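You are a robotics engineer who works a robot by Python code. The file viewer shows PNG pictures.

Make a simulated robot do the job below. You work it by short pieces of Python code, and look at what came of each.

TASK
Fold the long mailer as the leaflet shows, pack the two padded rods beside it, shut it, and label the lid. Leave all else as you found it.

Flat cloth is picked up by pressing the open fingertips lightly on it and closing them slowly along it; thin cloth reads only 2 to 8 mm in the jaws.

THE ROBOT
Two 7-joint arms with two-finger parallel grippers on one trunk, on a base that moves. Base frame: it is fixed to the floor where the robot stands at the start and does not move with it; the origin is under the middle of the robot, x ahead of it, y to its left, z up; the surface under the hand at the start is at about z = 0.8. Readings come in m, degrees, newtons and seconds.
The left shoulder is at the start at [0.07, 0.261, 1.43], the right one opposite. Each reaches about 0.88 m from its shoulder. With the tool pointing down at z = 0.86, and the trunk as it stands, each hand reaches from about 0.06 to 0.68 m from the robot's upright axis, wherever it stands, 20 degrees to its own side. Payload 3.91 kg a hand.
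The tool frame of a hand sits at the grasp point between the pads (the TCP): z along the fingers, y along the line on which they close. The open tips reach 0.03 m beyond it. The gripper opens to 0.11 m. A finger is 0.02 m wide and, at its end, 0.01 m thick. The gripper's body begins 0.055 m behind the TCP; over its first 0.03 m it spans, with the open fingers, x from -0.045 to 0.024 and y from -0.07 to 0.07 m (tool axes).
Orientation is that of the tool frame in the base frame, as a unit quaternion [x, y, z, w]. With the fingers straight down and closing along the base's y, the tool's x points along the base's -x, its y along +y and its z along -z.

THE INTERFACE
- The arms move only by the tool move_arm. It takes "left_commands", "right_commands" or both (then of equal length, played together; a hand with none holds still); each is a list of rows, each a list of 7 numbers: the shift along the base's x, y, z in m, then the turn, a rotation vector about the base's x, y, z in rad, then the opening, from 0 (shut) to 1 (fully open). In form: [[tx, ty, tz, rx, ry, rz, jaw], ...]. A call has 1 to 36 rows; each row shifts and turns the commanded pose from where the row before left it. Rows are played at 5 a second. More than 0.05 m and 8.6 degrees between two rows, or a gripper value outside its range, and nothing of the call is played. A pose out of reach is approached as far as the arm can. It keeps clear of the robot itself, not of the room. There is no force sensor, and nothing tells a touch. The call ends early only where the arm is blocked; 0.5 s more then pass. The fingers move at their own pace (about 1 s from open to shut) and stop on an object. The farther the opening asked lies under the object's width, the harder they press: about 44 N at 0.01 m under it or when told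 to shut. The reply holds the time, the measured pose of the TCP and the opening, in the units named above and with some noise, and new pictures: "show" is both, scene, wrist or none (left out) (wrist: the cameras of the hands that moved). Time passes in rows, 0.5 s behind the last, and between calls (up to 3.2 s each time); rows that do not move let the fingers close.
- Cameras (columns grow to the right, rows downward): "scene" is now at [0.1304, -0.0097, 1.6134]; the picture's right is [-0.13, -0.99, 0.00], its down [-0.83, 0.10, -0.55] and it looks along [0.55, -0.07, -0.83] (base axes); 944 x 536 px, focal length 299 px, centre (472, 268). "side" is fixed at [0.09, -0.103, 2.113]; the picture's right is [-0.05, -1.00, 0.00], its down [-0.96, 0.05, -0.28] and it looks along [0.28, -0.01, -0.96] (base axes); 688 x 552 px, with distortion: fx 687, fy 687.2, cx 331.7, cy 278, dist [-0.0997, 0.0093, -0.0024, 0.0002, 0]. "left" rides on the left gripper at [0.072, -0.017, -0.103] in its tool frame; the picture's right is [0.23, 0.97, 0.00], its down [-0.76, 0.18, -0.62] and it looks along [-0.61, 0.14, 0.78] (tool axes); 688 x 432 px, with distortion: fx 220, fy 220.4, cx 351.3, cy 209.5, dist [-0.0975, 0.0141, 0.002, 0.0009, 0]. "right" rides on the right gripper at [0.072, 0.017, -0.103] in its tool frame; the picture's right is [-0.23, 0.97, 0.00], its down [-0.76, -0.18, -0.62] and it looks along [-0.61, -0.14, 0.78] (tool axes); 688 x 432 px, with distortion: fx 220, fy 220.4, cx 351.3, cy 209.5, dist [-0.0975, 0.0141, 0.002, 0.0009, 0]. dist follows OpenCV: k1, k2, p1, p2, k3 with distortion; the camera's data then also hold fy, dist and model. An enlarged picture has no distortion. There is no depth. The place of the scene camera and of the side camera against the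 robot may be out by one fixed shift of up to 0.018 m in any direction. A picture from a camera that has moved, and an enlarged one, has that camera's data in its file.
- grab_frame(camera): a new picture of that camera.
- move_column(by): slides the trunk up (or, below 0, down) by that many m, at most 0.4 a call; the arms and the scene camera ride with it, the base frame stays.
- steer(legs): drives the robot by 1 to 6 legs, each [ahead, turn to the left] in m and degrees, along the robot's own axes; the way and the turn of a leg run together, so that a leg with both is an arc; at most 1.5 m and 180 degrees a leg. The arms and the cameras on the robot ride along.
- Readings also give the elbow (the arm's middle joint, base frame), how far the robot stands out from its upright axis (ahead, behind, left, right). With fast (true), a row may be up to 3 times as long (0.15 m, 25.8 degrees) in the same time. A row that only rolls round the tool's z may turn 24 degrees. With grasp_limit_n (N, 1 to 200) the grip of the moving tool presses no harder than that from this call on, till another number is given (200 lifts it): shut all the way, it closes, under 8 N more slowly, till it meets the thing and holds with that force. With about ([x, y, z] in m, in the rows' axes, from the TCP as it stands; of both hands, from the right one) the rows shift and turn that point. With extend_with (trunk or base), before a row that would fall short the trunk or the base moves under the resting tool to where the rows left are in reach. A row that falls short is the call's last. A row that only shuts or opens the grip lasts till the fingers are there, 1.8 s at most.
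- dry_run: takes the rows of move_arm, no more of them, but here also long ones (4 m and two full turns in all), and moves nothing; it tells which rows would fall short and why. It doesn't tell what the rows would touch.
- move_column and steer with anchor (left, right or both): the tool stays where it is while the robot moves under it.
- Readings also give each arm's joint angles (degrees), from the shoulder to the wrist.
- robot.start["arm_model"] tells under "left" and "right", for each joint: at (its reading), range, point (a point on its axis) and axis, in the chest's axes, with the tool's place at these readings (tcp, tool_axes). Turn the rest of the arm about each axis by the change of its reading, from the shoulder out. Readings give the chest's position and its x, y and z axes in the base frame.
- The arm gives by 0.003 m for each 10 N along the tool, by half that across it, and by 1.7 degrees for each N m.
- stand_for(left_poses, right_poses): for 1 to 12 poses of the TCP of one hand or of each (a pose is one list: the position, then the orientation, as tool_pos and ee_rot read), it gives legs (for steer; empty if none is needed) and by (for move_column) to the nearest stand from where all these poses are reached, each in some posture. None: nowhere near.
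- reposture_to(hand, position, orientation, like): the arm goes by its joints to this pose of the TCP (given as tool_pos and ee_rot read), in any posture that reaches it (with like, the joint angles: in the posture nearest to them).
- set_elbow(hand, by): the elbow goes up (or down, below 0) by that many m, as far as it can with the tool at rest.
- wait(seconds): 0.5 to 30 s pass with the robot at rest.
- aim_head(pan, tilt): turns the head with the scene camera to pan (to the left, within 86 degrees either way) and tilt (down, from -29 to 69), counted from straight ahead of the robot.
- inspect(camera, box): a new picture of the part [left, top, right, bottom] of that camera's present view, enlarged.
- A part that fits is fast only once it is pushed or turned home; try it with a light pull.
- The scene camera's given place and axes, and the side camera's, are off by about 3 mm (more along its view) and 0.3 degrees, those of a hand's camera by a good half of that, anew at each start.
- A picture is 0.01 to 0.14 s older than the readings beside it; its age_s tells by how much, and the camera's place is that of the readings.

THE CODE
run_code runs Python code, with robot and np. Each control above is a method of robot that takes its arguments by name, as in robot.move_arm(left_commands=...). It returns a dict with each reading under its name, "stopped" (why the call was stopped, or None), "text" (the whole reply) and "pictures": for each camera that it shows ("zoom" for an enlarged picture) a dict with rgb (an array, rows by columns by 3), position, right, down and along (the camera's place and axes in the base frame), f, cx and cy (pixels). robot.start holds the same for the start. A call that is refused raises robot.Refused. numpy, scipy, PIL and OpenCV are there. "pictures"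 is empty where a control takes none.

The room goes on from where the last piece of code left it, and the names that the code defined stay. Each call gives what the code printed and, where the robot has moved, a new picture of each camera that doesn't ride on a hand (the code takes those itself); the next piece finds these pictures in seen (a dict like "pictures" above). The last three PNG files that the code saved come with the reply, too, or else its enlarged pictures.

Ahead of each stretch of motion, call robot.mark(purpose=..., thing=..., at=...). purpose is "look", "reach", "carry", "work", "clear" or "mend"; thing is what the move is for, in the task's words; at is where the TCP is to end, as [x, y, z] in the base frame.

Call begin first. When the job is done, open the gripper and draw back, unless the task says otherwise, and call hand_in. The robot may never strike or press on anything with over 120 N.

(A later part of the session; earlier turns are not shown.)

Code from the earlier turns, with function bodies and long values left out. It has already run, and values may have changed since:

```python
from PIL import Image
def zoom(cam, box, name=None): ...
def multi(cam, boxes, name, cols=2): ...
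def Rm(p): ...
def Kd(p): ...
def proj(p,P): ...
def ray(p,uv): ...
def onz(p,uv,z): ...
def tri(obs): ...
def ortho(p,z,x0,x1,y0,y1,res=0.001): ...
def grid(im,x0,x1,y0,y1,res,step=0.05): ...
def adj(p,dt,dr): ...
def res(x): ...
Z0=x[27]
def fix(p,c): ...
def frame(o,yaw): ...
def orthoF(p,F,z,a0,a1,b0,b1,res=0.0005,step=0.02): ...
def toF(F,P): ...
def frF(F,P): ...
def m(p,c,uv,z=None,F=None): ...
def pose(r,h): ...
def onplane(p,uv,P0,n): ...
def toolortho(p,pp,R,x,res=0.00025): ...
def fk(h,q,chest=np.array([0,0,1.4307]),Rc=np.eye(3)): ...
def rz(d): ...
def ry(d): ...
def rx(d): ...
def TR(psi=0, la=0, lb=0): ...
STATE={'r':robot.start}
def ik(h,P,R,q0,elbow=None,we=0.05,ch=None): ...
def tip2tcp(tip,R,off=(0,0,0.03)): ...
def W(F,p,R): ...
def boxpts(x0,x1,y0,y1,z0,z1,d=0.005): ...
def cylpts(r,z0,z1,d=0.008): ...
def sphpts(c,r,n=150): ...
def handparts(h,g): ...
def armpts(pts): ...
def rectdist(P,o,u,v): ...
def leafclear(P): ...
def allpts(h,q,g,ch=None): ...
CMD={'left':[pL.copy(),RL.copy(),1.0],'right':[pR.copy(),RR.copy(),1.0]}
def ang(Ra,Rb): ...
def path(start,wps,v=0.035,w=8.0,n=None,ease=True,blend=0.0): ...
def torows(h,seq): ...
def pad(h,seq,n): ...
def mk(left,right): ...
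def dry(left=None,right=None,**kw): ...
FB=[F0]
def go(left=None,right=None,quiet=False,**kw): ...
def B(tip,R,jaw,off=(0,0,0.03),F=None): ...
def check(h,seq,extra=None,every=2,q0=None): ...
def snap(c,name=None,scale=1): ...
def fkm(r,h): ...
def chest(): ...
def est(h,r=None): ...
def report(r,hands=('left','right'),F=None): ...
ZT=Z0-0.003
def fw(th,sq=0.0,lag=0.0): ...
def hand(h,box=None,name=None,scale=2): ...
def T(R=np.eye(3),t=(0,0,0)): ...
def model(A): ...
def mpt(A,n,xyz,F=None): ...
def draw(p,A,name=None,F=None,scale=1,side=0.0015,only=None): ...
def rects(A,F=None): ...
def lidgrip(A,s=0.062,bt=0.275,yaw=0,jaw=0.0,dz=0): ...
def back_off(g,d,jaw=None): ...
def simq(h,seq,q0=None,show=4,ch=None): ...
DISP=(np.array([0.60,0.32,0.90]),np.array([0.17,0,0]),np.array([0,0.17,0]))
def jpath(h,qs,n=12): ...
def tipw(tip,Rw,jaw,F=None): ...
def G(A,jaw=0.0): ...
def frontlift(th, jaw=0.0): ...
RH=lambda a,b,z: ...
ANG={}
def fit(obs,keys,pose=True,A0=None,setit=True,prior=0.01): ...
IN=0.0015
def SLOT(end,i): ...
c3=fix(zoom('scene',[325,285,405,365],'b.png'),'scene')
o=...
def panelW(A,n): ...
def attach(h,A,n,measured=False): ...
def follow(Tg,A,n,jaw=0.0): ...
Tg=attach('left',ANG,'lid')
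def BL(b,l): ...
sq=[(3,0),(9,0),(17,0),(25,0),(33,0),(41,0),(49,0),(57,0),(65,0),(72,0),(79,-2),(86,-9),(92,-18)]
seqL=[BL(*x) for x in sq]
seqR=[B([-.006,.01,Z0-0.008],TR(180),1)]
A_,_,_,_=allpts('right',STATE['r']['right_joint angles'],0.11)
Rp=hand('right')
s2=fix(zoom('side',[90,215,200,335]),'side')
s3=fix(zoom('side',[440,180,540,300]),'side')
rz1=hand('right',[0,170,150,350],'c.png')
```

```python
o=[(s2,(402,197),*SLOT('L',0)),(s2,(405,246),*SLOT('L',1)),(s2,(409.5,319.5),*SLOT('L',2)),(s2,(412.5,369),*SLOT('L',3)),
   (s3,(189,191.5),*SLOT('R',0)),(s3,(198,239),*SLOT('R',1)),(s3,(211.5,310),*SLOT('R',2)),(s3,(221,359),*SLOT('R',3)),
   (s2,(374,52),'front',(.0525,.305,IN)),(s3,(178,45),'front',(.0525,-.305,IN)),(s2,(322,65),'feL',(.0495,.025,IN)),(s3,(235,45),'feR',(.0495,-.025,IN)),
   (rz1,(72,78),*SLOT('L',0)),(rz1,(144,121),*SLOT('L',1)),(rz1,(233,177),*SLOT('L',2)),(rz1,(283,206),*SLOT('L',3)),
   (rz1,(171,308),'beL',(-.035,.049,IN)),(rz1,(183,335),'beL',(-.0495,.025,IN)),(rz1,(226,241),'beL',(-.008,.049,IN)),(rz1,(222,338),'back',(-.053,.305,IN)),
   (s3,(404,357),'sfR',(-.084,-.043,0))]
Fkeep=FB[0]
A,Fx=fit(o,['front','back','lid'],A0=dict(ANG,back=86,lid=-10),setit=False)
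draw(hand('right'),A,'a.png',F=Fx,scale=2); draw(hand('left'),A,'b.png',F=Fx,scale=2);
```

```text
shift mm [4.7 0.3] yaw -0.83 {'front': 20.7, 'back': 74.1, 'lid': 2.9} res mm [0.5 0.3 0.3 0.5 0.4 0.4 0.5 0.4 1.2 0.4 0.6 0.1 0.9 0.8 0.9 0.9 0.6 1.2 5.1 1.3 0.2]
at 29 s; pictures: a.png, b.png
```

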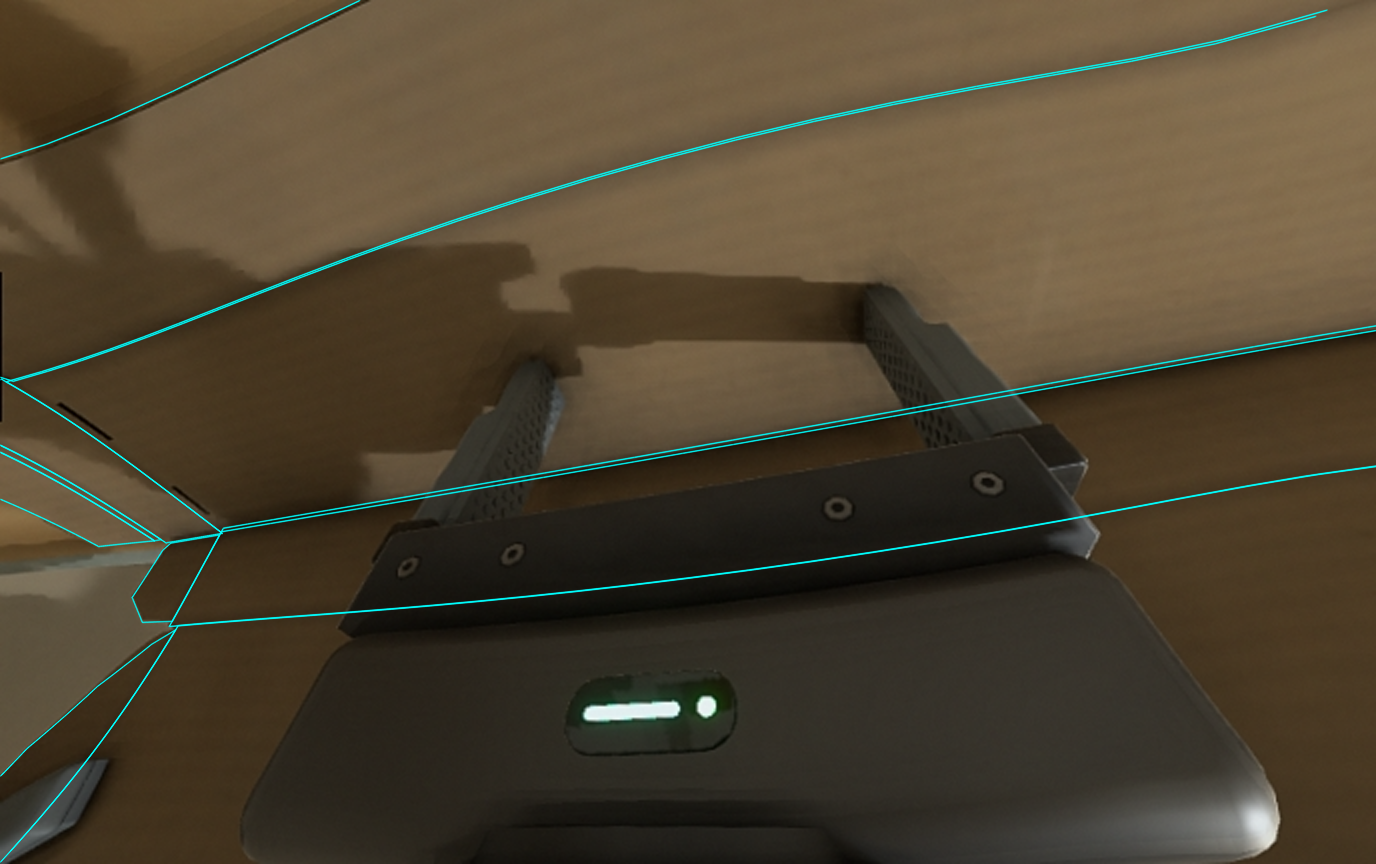

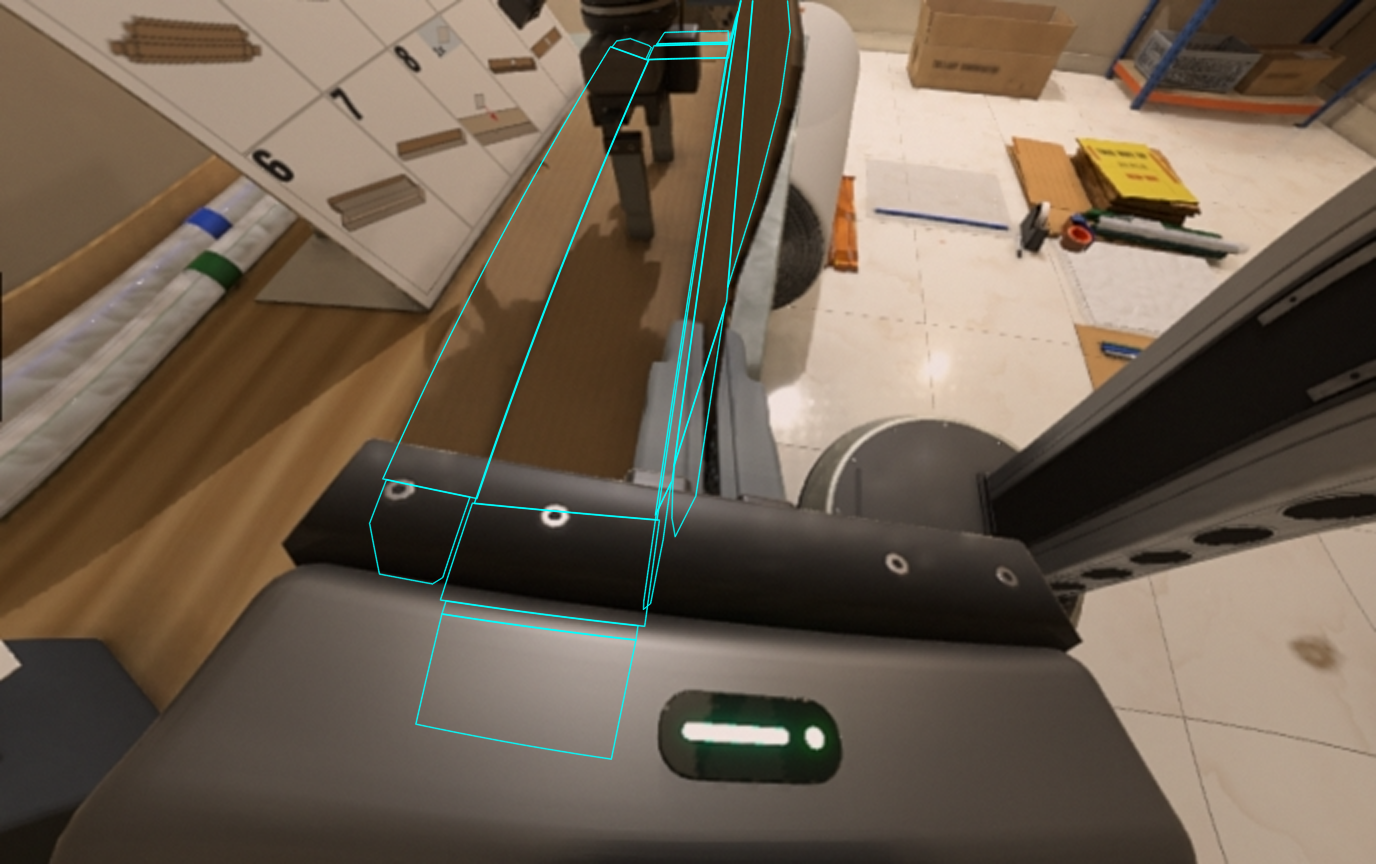

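```python
sq=[(84,-9,0),(75,-3,0),(65,0,0),(57,0,0),(49,0,0.1),(42,0,0.3),(38,0,0.4)]
seqL=[follow(Tg,dict(ANG,back=b,lid=l),'lid',j) for b,l,j in sq]
dry(seqL,None)
robot.mark(purpose='clear',thing='lid of the mailer',at=[float(x) for x in seqL[-1][0]])
r=go(seqL)
Lp=hand('left',None,'a.png'); rz1=hand('right',[0,170,150,350],'b.png'); s3=fix(zoom('side',[440,180,540,340],'c.png'),'side')
```

```text
left n 7 max step 0.0181 8.0
every row is in reach
left tip [-0.1402  0.2781  0.8793] fk-cmd [ 2.7  0.1 -0.2] read-cmd [ 1.2  1.2 -0.3] rot [ 0.2 -0.1  0.1] w 0.0439 q [-11.3, 30.2, -11.4, 80.4, -55.4, 24.2, 120.0] elb [0.0366, 0.4451, 1.1008]
right tip [-0.0041  0.0111  0.8107] fk-cmd [2.  1.1 8. ] read-cmd [0.3 1.7 7.9] rot [ 0.   0.1 -0.4] w 0.1098 q [30.7, -2.1, -30.8, 52.6, -56.1, -73.5, -102.0] elb [0.2874, -0.231, 1.1179]
t 31.6 chest [-0.0034, 0.0, 1.4298] stopped None
at 32 s; pictures: scene, side, a.png, b.png, c.png
```

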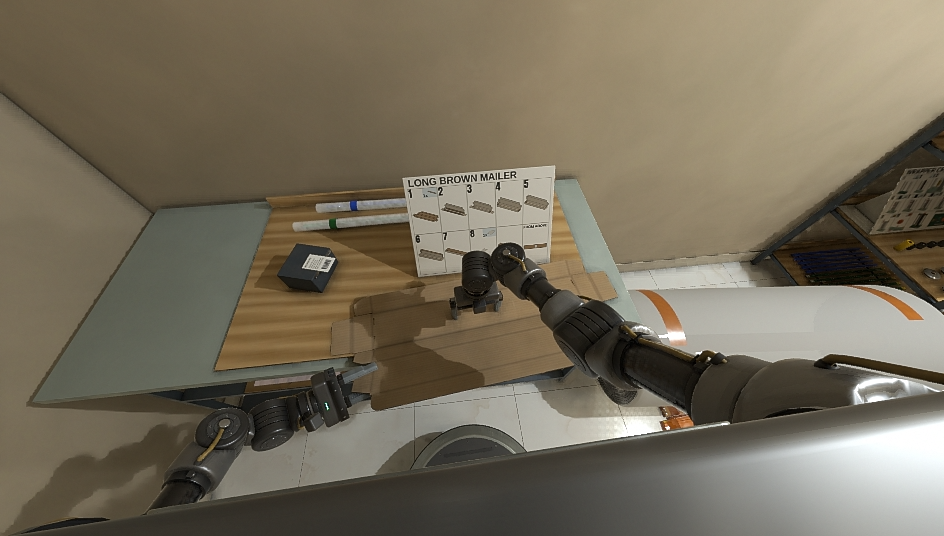

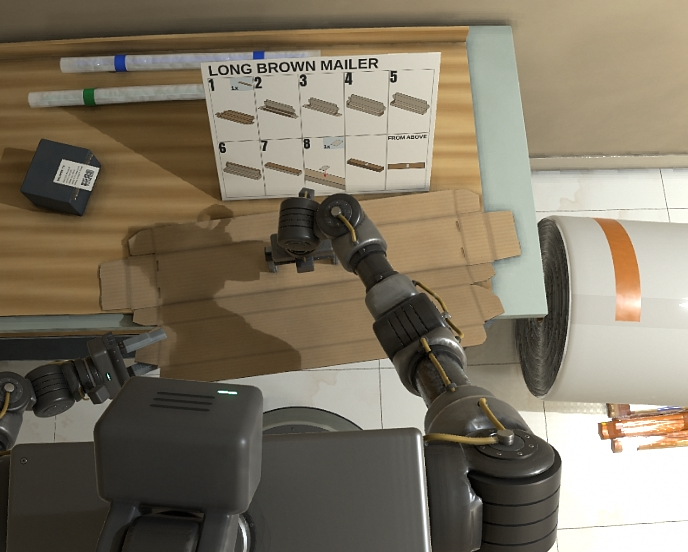

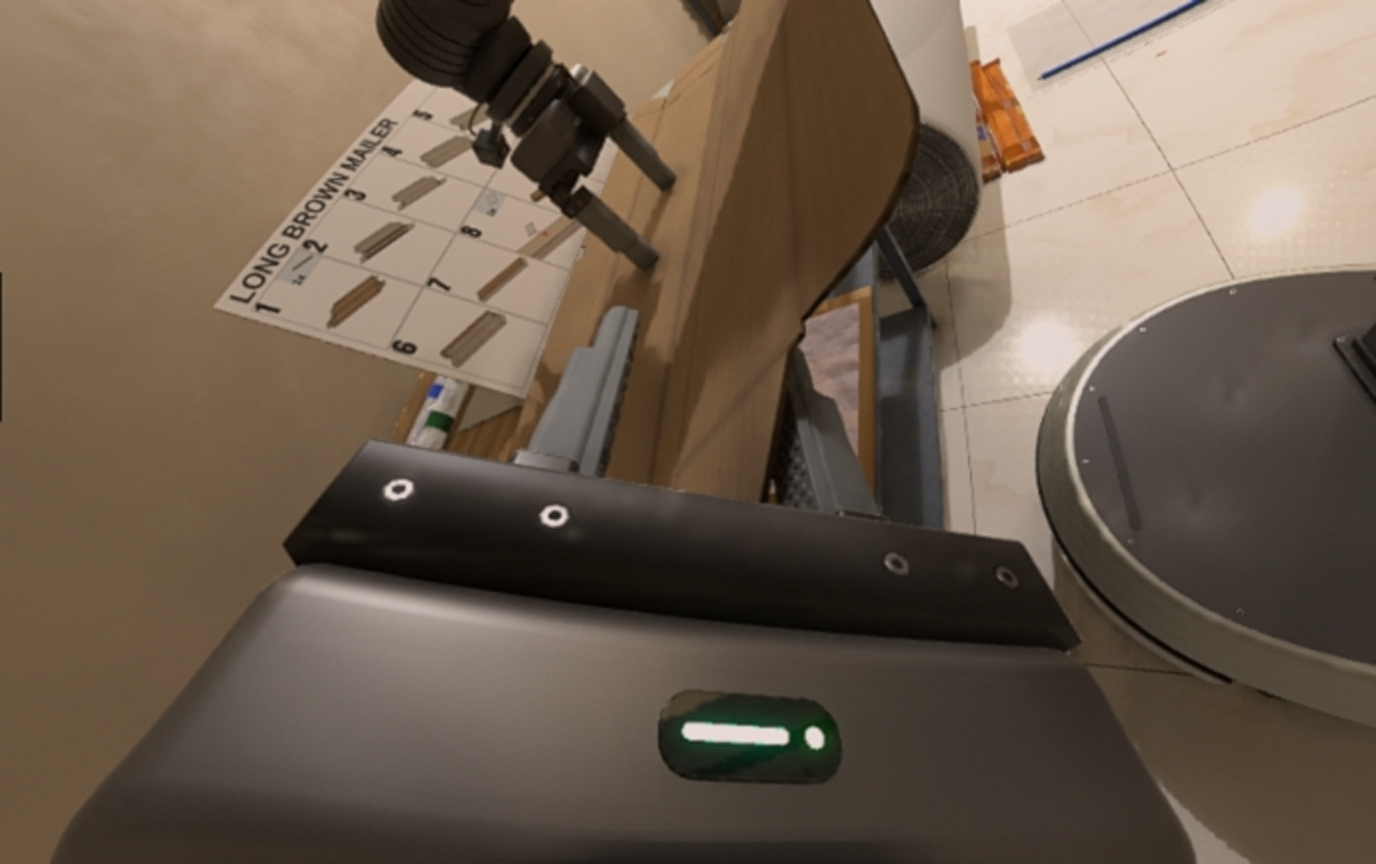

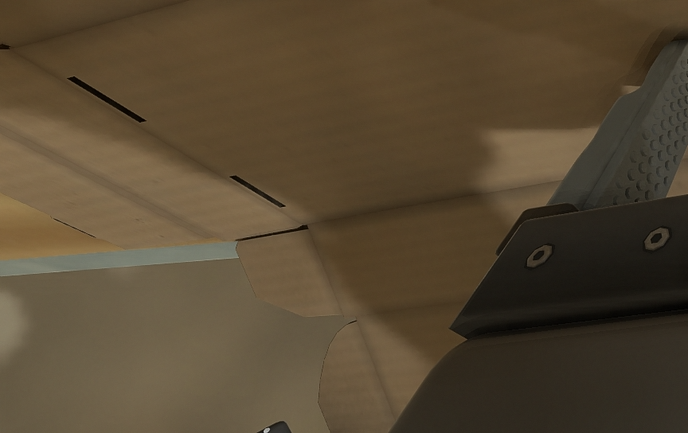

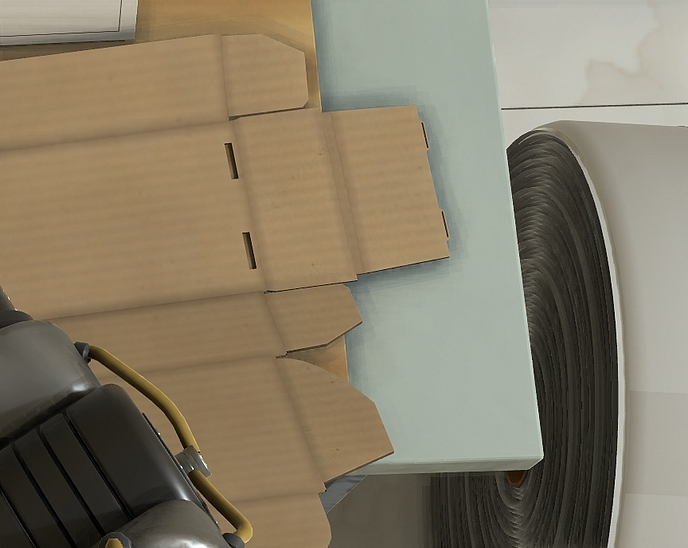

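```python
s2=fix(zoom('side',[90,215,200,385],'a.png'),'side')
o=[(s3,(228.5,143),*SLOT('R',0)),(s3,(236,179),*SLOT('R',1)),(s3,(246,232.5),*SLOT('R',2)),(s3,(253.5,269),*SLOT('R',3)),
   (s3,(220,35),'front',(.0525,-.305,IN)),(s3,(262,34),'feR',(.0495,-.025,IN)),
   (rz1,(71,78),*SLOT('L',0)),(rz1,(143,121),*SLOT('L',1)),(rz1,(233,177),*SLOT('L',2)),(rz1,(283,206),*SLOT('L',3)),
   (rz1,(256,295),'beL',(-.035,.049,IN)),(rz1,(302,317),'beL',(-.0495,.025,IN)),(rz1,(357,320),'lid',(-.002,.298,IN)),
   (s3,(361,322),'beR',(-.035,-.049,IN)),(s3,(325,346),'beR',(-.0495,-.025,IN)),(s3,(394,452),'sfR',(-.084,-.043,IN)),(s3,(376,403),'sfR',(-.046,-.043,IN)),(s3,(325,482),'sfR',(-.101,0,IN))]
A,Fx=fit(o,['front','back','lid'],A0=dict(ANG,back=27,lid=0))
P,R=est('left'); parts={k:v@R.T+P for k,v in handparts('left',0.044).items()}
for k in ('f+','f-'): print(k,{n:round(float(rectdist(parts[k],*rects(A)[n]).min()),4) for n in ('lid','sfL')})
hand('left',[340,120,460,260],'b.png');
```

```text
shift mm [1.7 0.2] yaw -0.33 {'front': 22.8, 'back': 27.1, 'lid': 5.0} res mm [0.6 0.4 0.3 0.2 0.4 0.1 1.3 1.4 1.2 1.4 1.4 0.7 0.5 1.2 2.1 0.9 1.3 0.8]
f+ {'lid': 0.0042, 'sfL': 0.0026}
f- {'lid': 0.0367, 'sfL': 0.0374}
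at 32 s; pictures: a.png, b.png
```

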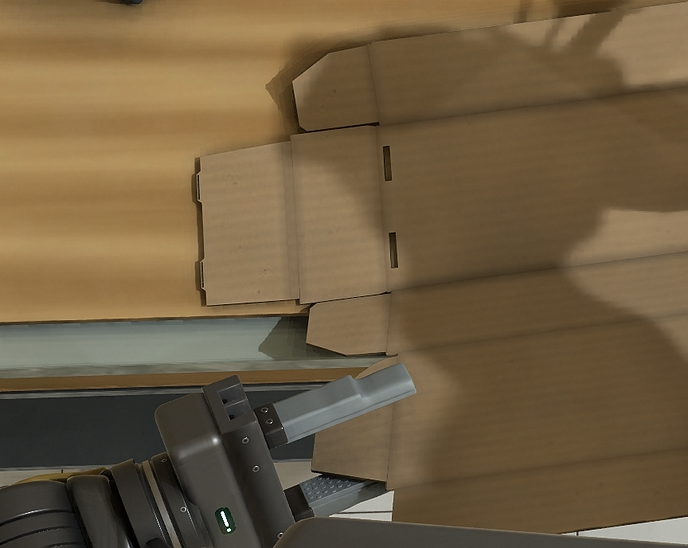

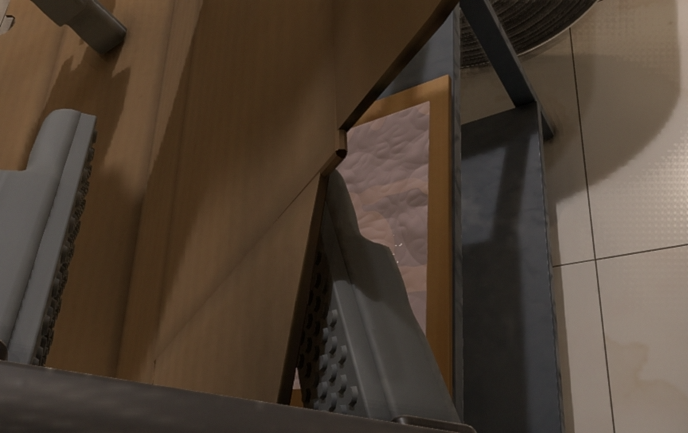

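```python
qL=np.array(STATE['r']['left_joint angles'])
for psi,lb,tip in ((90,35,[0.118,0.17,ZT+0.006]),(90,35,[0.04,0.17,ZT+0.04]),(90,20,[0.118,0.2,ZT+0.006]),(0,15,[0.118,0.18,ZT+0.006]),(0,15,[0.04,0.18,ZT+0.04]),(90,58,[0.01,0.285,Z0+0.008]),(60,45,[0.01,0.285,Z0+0.008])):
    P,R,j=B(tip,TR(psi,0,lb),0)
    for el in (1.12,1.2):
        q,e,er,pts=ik('left',P,R,[25,20,-10,50,-60,-30,100],el,0.3)
        print(psi,lb,tip[:2],el,q.round(0),round(e,4),round(er,1),pts[3].round(2))
```

```text
90 35 [0.118, 0.17] 1.12 [ 42.  -8.  37.  23. -10. -66.  81.] 0.0001 0.0 [0.34 0.23 1.16]
90 35 [0.118, 0.17] 1.2 [ 48.  -2.  31.   3. -18. -54.  91.] 0.0 0.0 [0.37 0.27 1.2 ]
90 35 [0.04, 0.17] 1.12 [ 29.   7. -11.  51. -72. -41. 169.] 0.0 0.0 [0.28 0.3  1.12]
90 35 [0.04, 0.17] 1.2 [ 30.   9. -14.  52. -72. -39. 171.] 0.0001 0.0 [0.28 0.31 1.12]
90 20 [0.118, 0.2] 1.12 [ 36.  -8.  16.  36. -13. -71.  99.] 0.0 0.0 [0.32 0.22 1.14]
90 20 [0.118, 0.2] 1.2 [ 48.   1. -11.  12. -43. -46. 137.] 0.0 0.0 [0.37 0.26 1.2 ]
0 15 [0.118, 0.18] 1.12 [ 37.  -9.   7.  34. -11. -69.  15.] 0.0 0.0 [0.32 0.21 1.15]
0 15 [0.118, 0.18] 1.2 [ 48.  -2. -15.  14. -39. -50.  50.] 0.0 0.0 [0.37 0.24 1.2 ]
0 15 [0.04, 0.18] 1.12 [ 31.   3. -15.  57. -72. -64.  88.] 0.0 0.0 [0.29 0.27 1.12]
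0 15 [0.04, 0.18] 1.2 [ 50.  16. -72.  61. -63. -23. 123.] 0.0 0.0 [0.36 0.34 1.2 ]
90 58 [0.01, 0.285] 1.12 [ 31.   9.  64.  14. -62. -76.  99.] 0.0 0.0 [0.27 0.35 1.12]
90 58 [0.01, 0.285] 1.2 [ 34.  14.  54.   3. -60. -65.  99.] 0.0 0.0 [0.28 0.38 1.14]
60 45 [0.01, 0.285] 1.12 [ 27.  16.   6.  35. -79. -33. 117.] 0.0 0.0 [0.26 0.37 1.12]
60 45 [0.01, 0.285] 1.2 [ 43.  35. -83.  58. -36.  23. 169.] 0.0 0.0 [0.3  0.45 1.19]
at 32 s; pictures: none, as the robot has not moved
```

```python
g1=follow(Tg,dict(ANG,back=33,lid=0),'lid',0.45); g2=back_off(follow(Tg,dict(ANG,back=29,lid=0),'lid',0.5),0.025); g3=back_off(follow(Tg,dict(ANG,back=29,lid=0),'lid',0.5),0.085)
RP=TR(0,0,10); EDGE=(0.01,0,0.03)
qe,e,er,pts=ik('left',*B([0.112,0.185,ZT+0.03],RP,0,EDGE)[:2],[35,-5,0,40,-20,-75,20]); print(qe.round(0))
q3,e,er,pts=ik('left',g3[0],g3[1],qL); print(q3.round(0))
jp=jpath('left',[q3,qe])
wps=[g1,g2,g3,tipw([-0.14,0.385,0.905],jp[1][1],0.4),tipw([-0.05,0.34,0.91],jp[4][1],0.1),tipw([0.05,0.26,0.895],jp[8][1],0),B([0.112,0.195,ZT+0.05],RP,0,EDGE),B([0.108,0.185,ZT+0.008],RP,0,EDGE)]
seqL=path(CMD['left'],wps,v=0.028,w=8.2,blend=0.6)
ex=dict(disp=DISP,**{k:v for k,v in rects(ANG).items() if k in('lid','sfL','tuck','beL','front','feL')})
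check('left',seqL,ex); dry(seqL,None)
```

```text
[ 37.  -7.  -0.  41. -16. -75.  25.]
[-16.  38. -12.  74. -56.  40. 107.]
left end q [ 51.  -3. -24.  11. -40. -48.  57.] elbow [0.379 0.228 1.214]
  body-z 0.003@1; f+-z 0.003@22; f--z 0.005@22; f+-front 0.007@22; f--front 0.007@22; f+-sfL 0.013@0; body-sfL 0.013@0; f+-lid 0.013@0
left n 23 max step 0.0269 7.9
every row is in reach
at 32 s; pictures: scene, side
```

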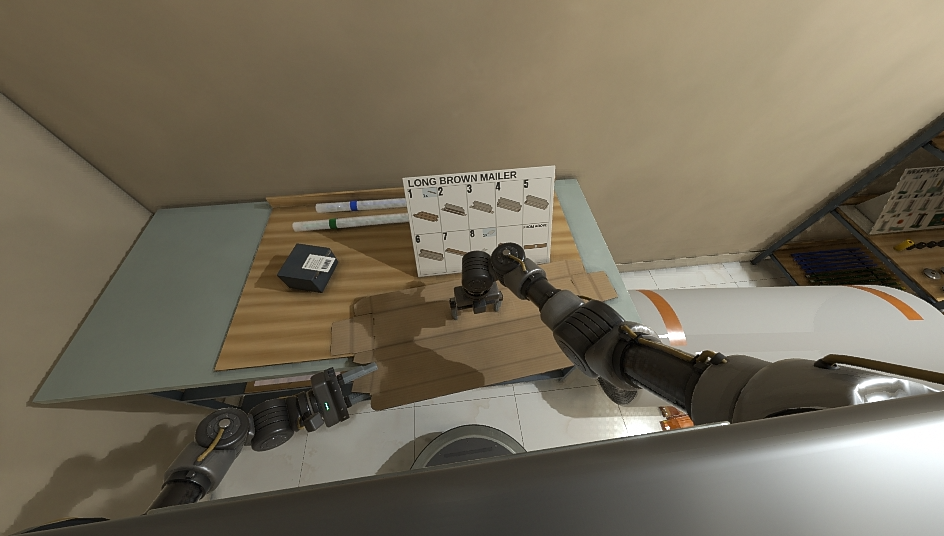

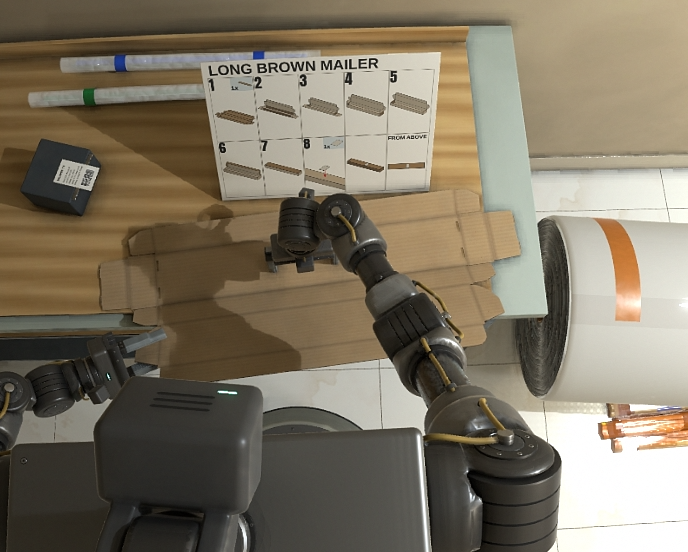

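```python
robot.mark(purpose='reach',thing='front wall of the mailer',at=[float(x) for x in seqL[-1][0]])
r=go(seqL)
Lp=hand('left',None,'a.png'); rz1=hand('right',[0,170,150,350],'b.png'); s3=fix(zoom('side',[440,180,540,340],'c.png'),'side')
```

```text
left tip [0.1207 0.1875 0.8137] fk-cmd [ 2.8  2.5 -2.1] read-cmd [ 1.1  3.2 -2.6] rot [ 0.   0.1 -0.2] w 0.0 q [51.5, -3.8, -20.6, 7.6, -35.9, -48.2, 50.4] elb [0.3834, 0.2238, 1.2167]
right tip [-0.0052  0.011   0.8107] fk-cmd [2.6 1.3 8. ] read-cmd [0.5 1.7 7.9] rot [-0.   0.1 -0.4] w 0.1098 q [30.8, -2.1, -31.0, 52.5, -55.9, -73.4, -102.1] elb [0.2874, -0.231, 1.1179]
t 37.4 chest [-0.0036, 0.0005, 1.4298] stopped None
at 37 s; pictures: scene, side, a.png, b.png, c.png
```

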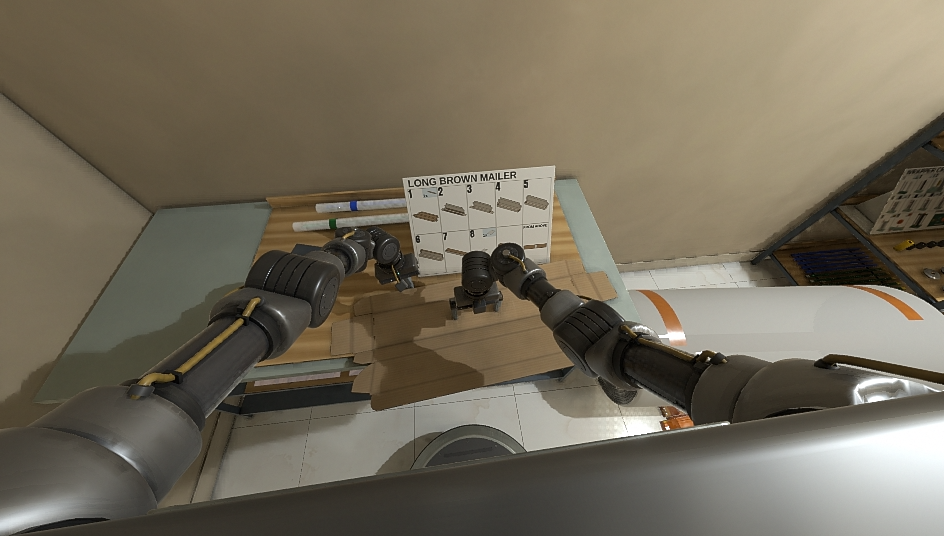

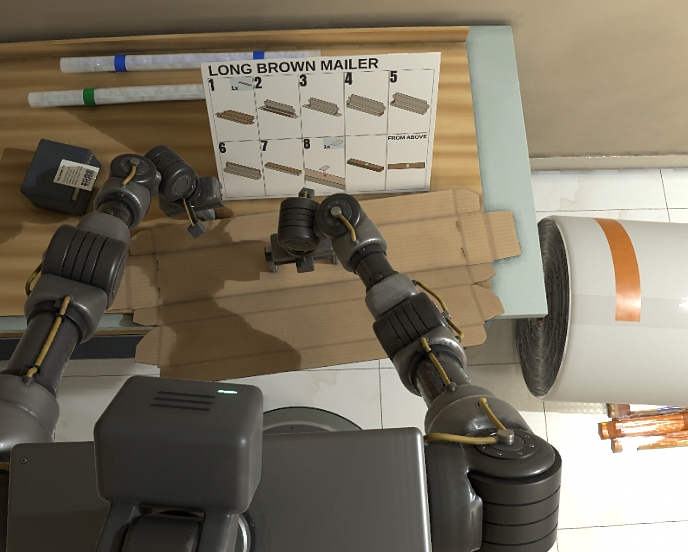

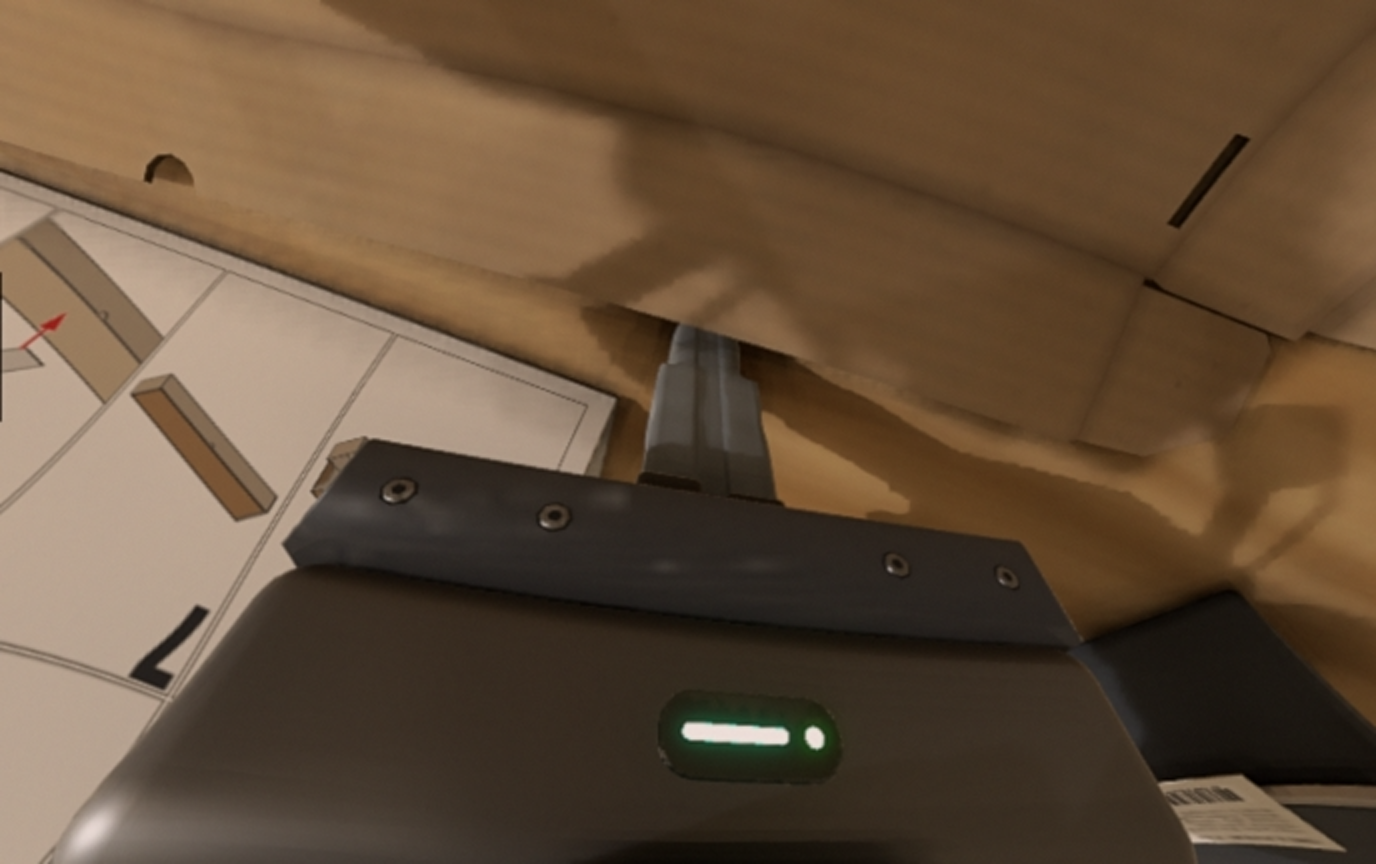

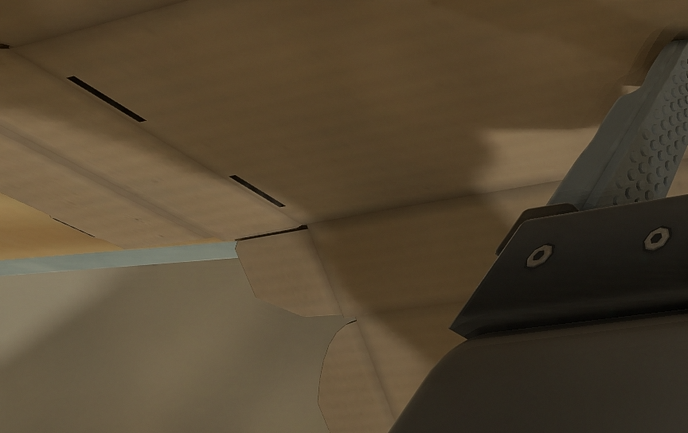

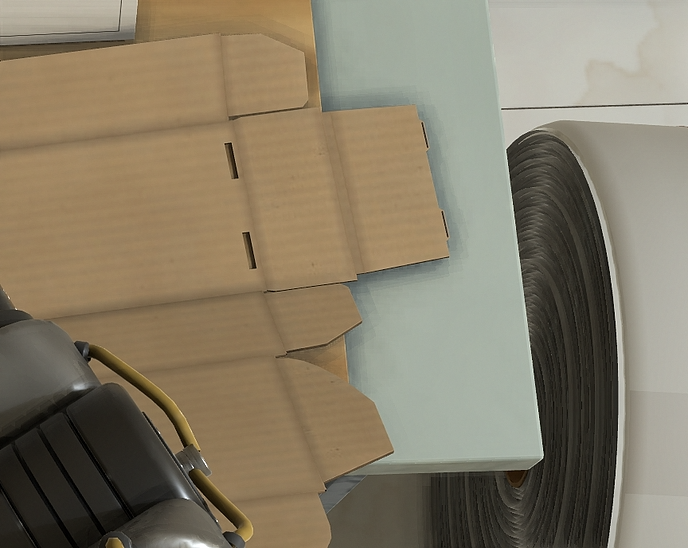

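```python
def fwp(th,sq=0.003,ov=0.012,b=0.185,Rp=RP):
    t=np.radians(th)
    if th<=90: a=0.053+0.0525*np.cos(t)+0.0015*np.sin(t)-sq; z=ZT+0.0015+0.0525*np.sin(t)-0.0015*np.cos(t)-ov
    else:
        r_=0.0525-ov; a=0.053+r_*np.cos(t)+0.0015*np.sin(t)-sq*np.sin(t); z=ZT+0.0015+r_*np.sin(t)-0.0015*np.cos(t)+sq*np.cos(t)
    return B([a,b,z],Rp,0,EDGE)
seqL=[fwp(22,0.001),fwp(28,0.003),fwp(37,0.004),fwp(47,0.005),fwp(58,0.005),fwp(70,0.005),fwp(82,0.005),fwp(94,0.005),fwp(106,0.005),fwp(118,0.005),fwp(128,0.005),fwp(136,0.005),fwp(140,0.005)]
seqR=[B([-.008,.01,Z0-0.011],TR(180),1)]
seqR=[(CMD['right'][0]+[0,0,-0.003],CMD['right'][1],1)]
dry(seqL,seqR)
robot.mark(purpose='work',thing='front wall of the mailer',at=[float(x) for x in seqL[-1][0]])
r=go(seqL,seqR)
Lp=hand('left',None,'a.png'); Rp=hand('right',None,'b.png'); s3=fix(zoom('side',[440,180,540,300],'c.png'),'side')
```

```text
left n 13 max step 0.011 0.0
right n 13 max step 0.003 0.0
every row is in reach
left tip [0.0364 0.1861 0.8367] fk-cmd [6.4 1.1 4. ] read-cmd [3.6 3.4 5.1] rot [-0.  -0.6 -0.2] w 0.0 q [33.3, 6.1, -27.2, 56.1, -70.3, -60.1, 95.0] elb [0.299, 0.2892, 1.1313]
right tip [-0.0038  0.0111  0.8106] fk-cmd [ 4.   1.3 10.8] read-cmd [ 0.6  1.6 10.9] rot [-0.  -0.  -0.4] w 0.1098 q [31.0, -2.1, -31.2, 52.2, -55.6, -73.1, -102.3] elb [0.2854, -0.2283, 1.1189]
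t 40.3 chest [-0.0048, -0.0003, 1.4304] stopped None
at 41 s; pictures: scene, side, a.png, b.png, c.png
```

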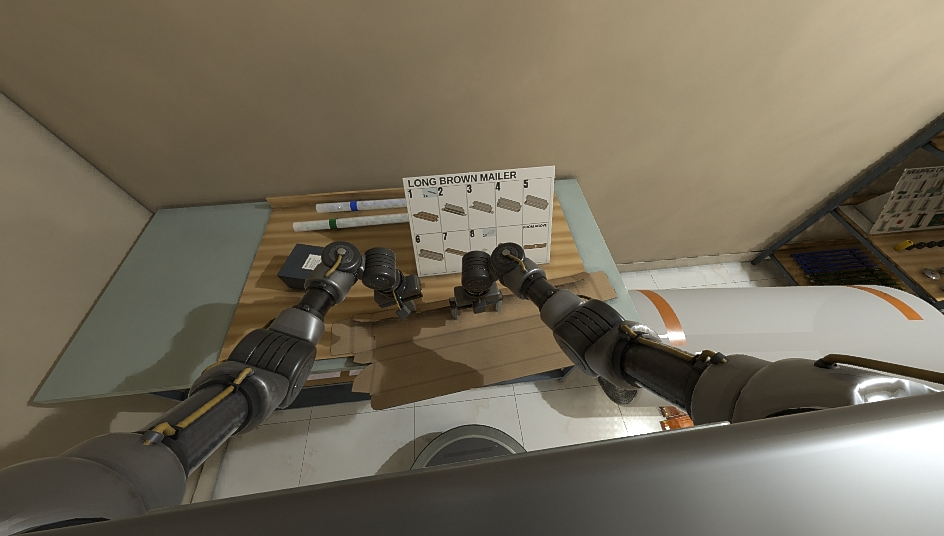

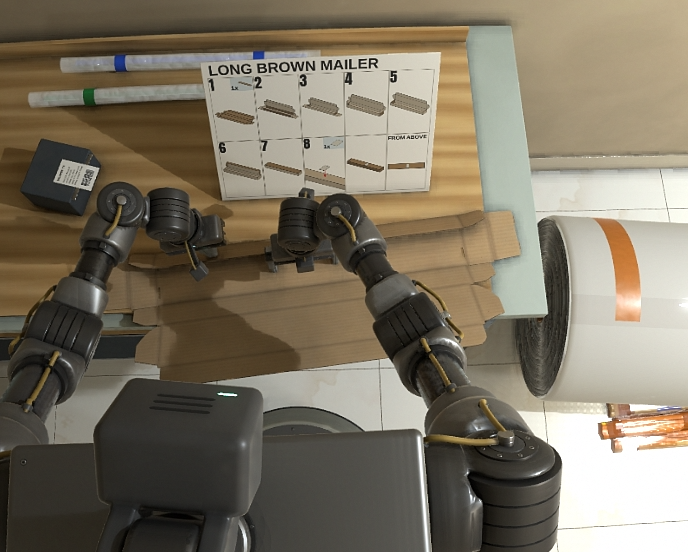

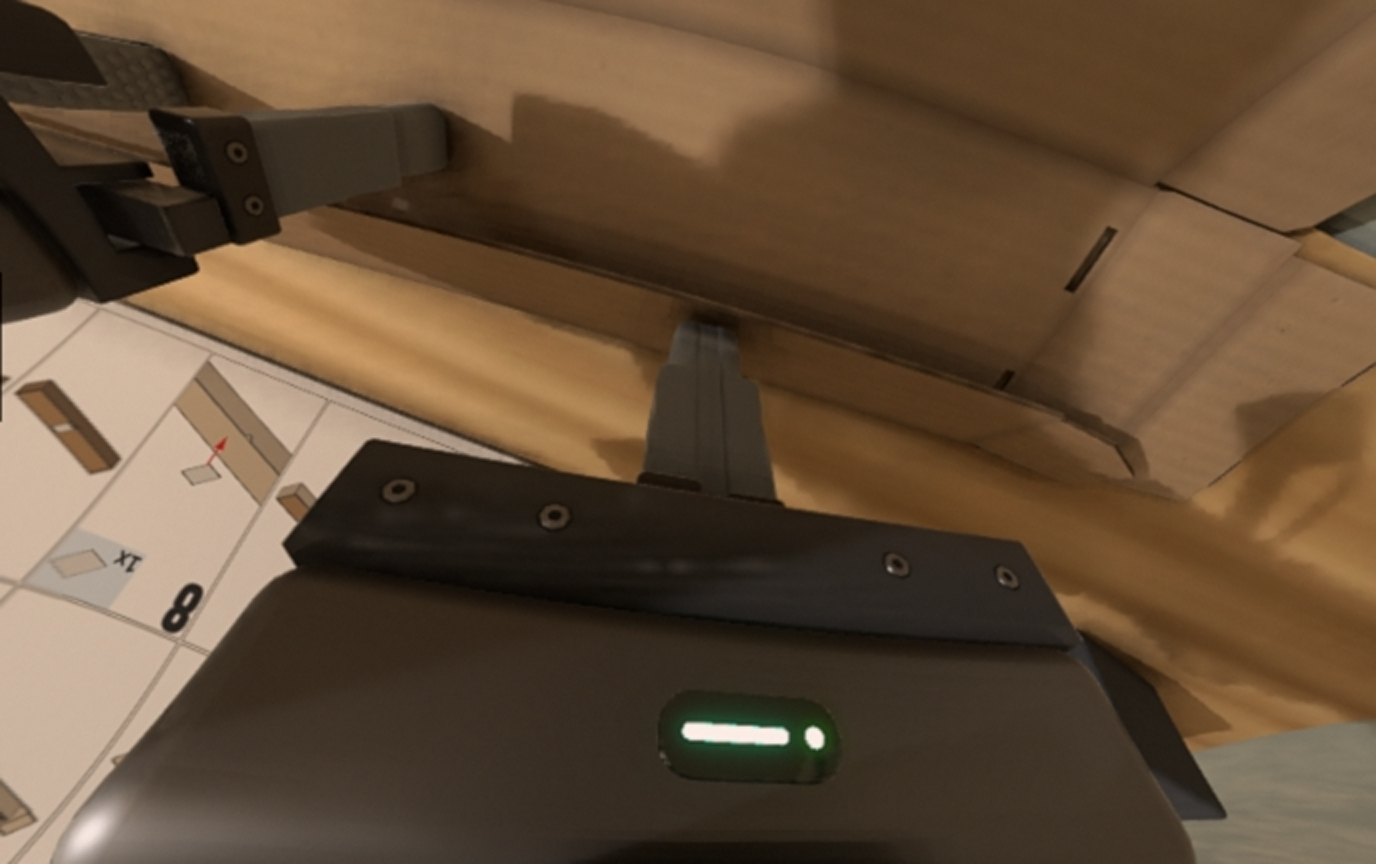

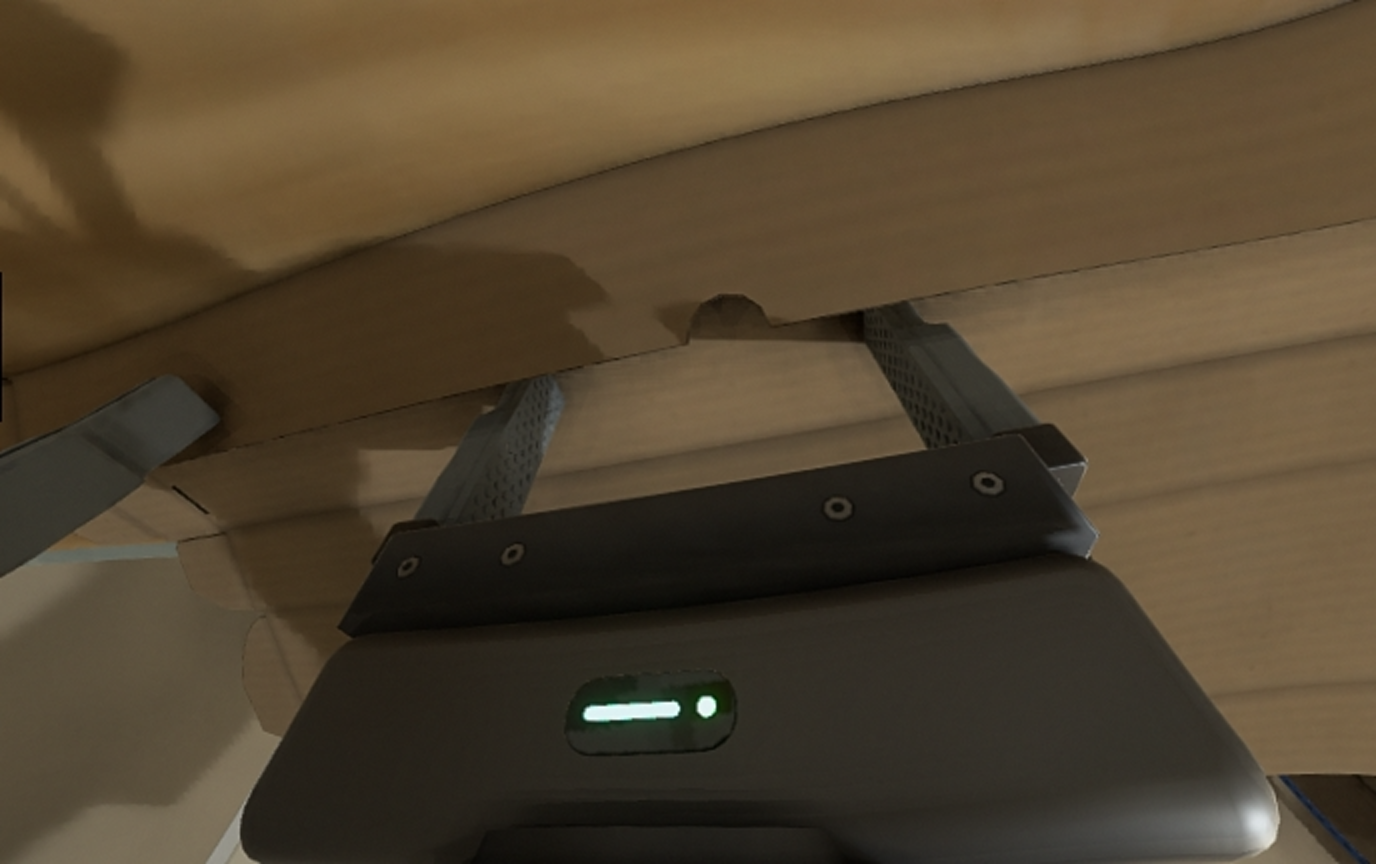

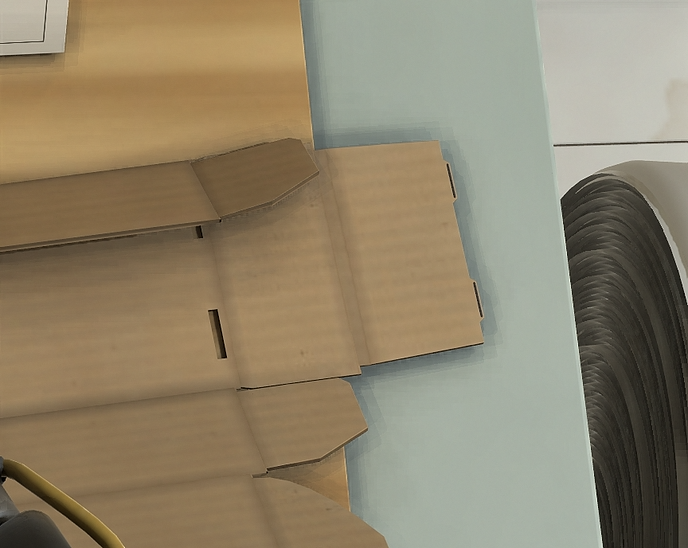

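```python
o=[(s3,(212,310),*SLOT('R',2)),(s3,(222,358.5),*SLOT('R',3)),(s3,(199,238),*SLOT('R',1)),(Lp,(1073/2,291/2),*SLOT('L',2)),(Lp,(1112/2,229/2),*SLOT('L',3)),
   (s3,(220,219),'front',(.0525,-.305,-IN)),(Rp,(688/2,345/2),'front',(.0525,.01,-IN)),(Rp,(772/2,327/2),'front',(.0525,-.01,-IN)),(s3,(318,172),'feR',(.035,-.049,-IN)),(s3,(273,204),'feR',(.0495,-.025,-IN))]
fit(o,['front','feR'],A0=dict(ANG,front=135),setit=False)
seqL=[fwp(t,0.003) for t in (132,120,108,96,84)]
robot.mark(purpose='clear',thing='front wall of the mailer',at=[float(x) for x in seqL[-1][0]])
r=go(seqL)
Lp=hand('left',None,'a.png'); Rp=hand('right',None,'b.png'); s3=fix(zoom('side',[440,180,540,300],'c.png'),'side')
```

```text
shift mm [1.2 0.4] yaw -0.16 {'front': 141.4, 'feR': -8.0} res mm [0.  0.2 0.6 1.  0.6 0.6 0.9 1.5 0.5 0.8]
left tip [0.0681 0.1855 0.8489] fk-cmd [ 1.2  0.5 -0.4] read-cmd [-1.   1.1  0.4] rot [-0.   0.1 -0.3] w 0.0 q [39.0, 4.7, -26.9, 47.2, -68.3, -58.4, 90.6] elb [0.327, 0.2804, 1.1553]
right tip [-0.005   0.0121  0.8103] fk-cmd [ 2.8  2.3 10.5] read-cmd [ 0.6  1.6 10.9] rot [ 0.   0.1 -0.4] w 0.1098 q [30.9, -2.2, -31.1, 52.2, -55.7, -73.2, -102.2] elb [0.2854, -0.2283, 1.1189]
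t 42.5 chest [-0.0045, -0.0003, 1.4302] stopped None
at 43 s; pictures: scene, side, a.png, b.png, c.png
```

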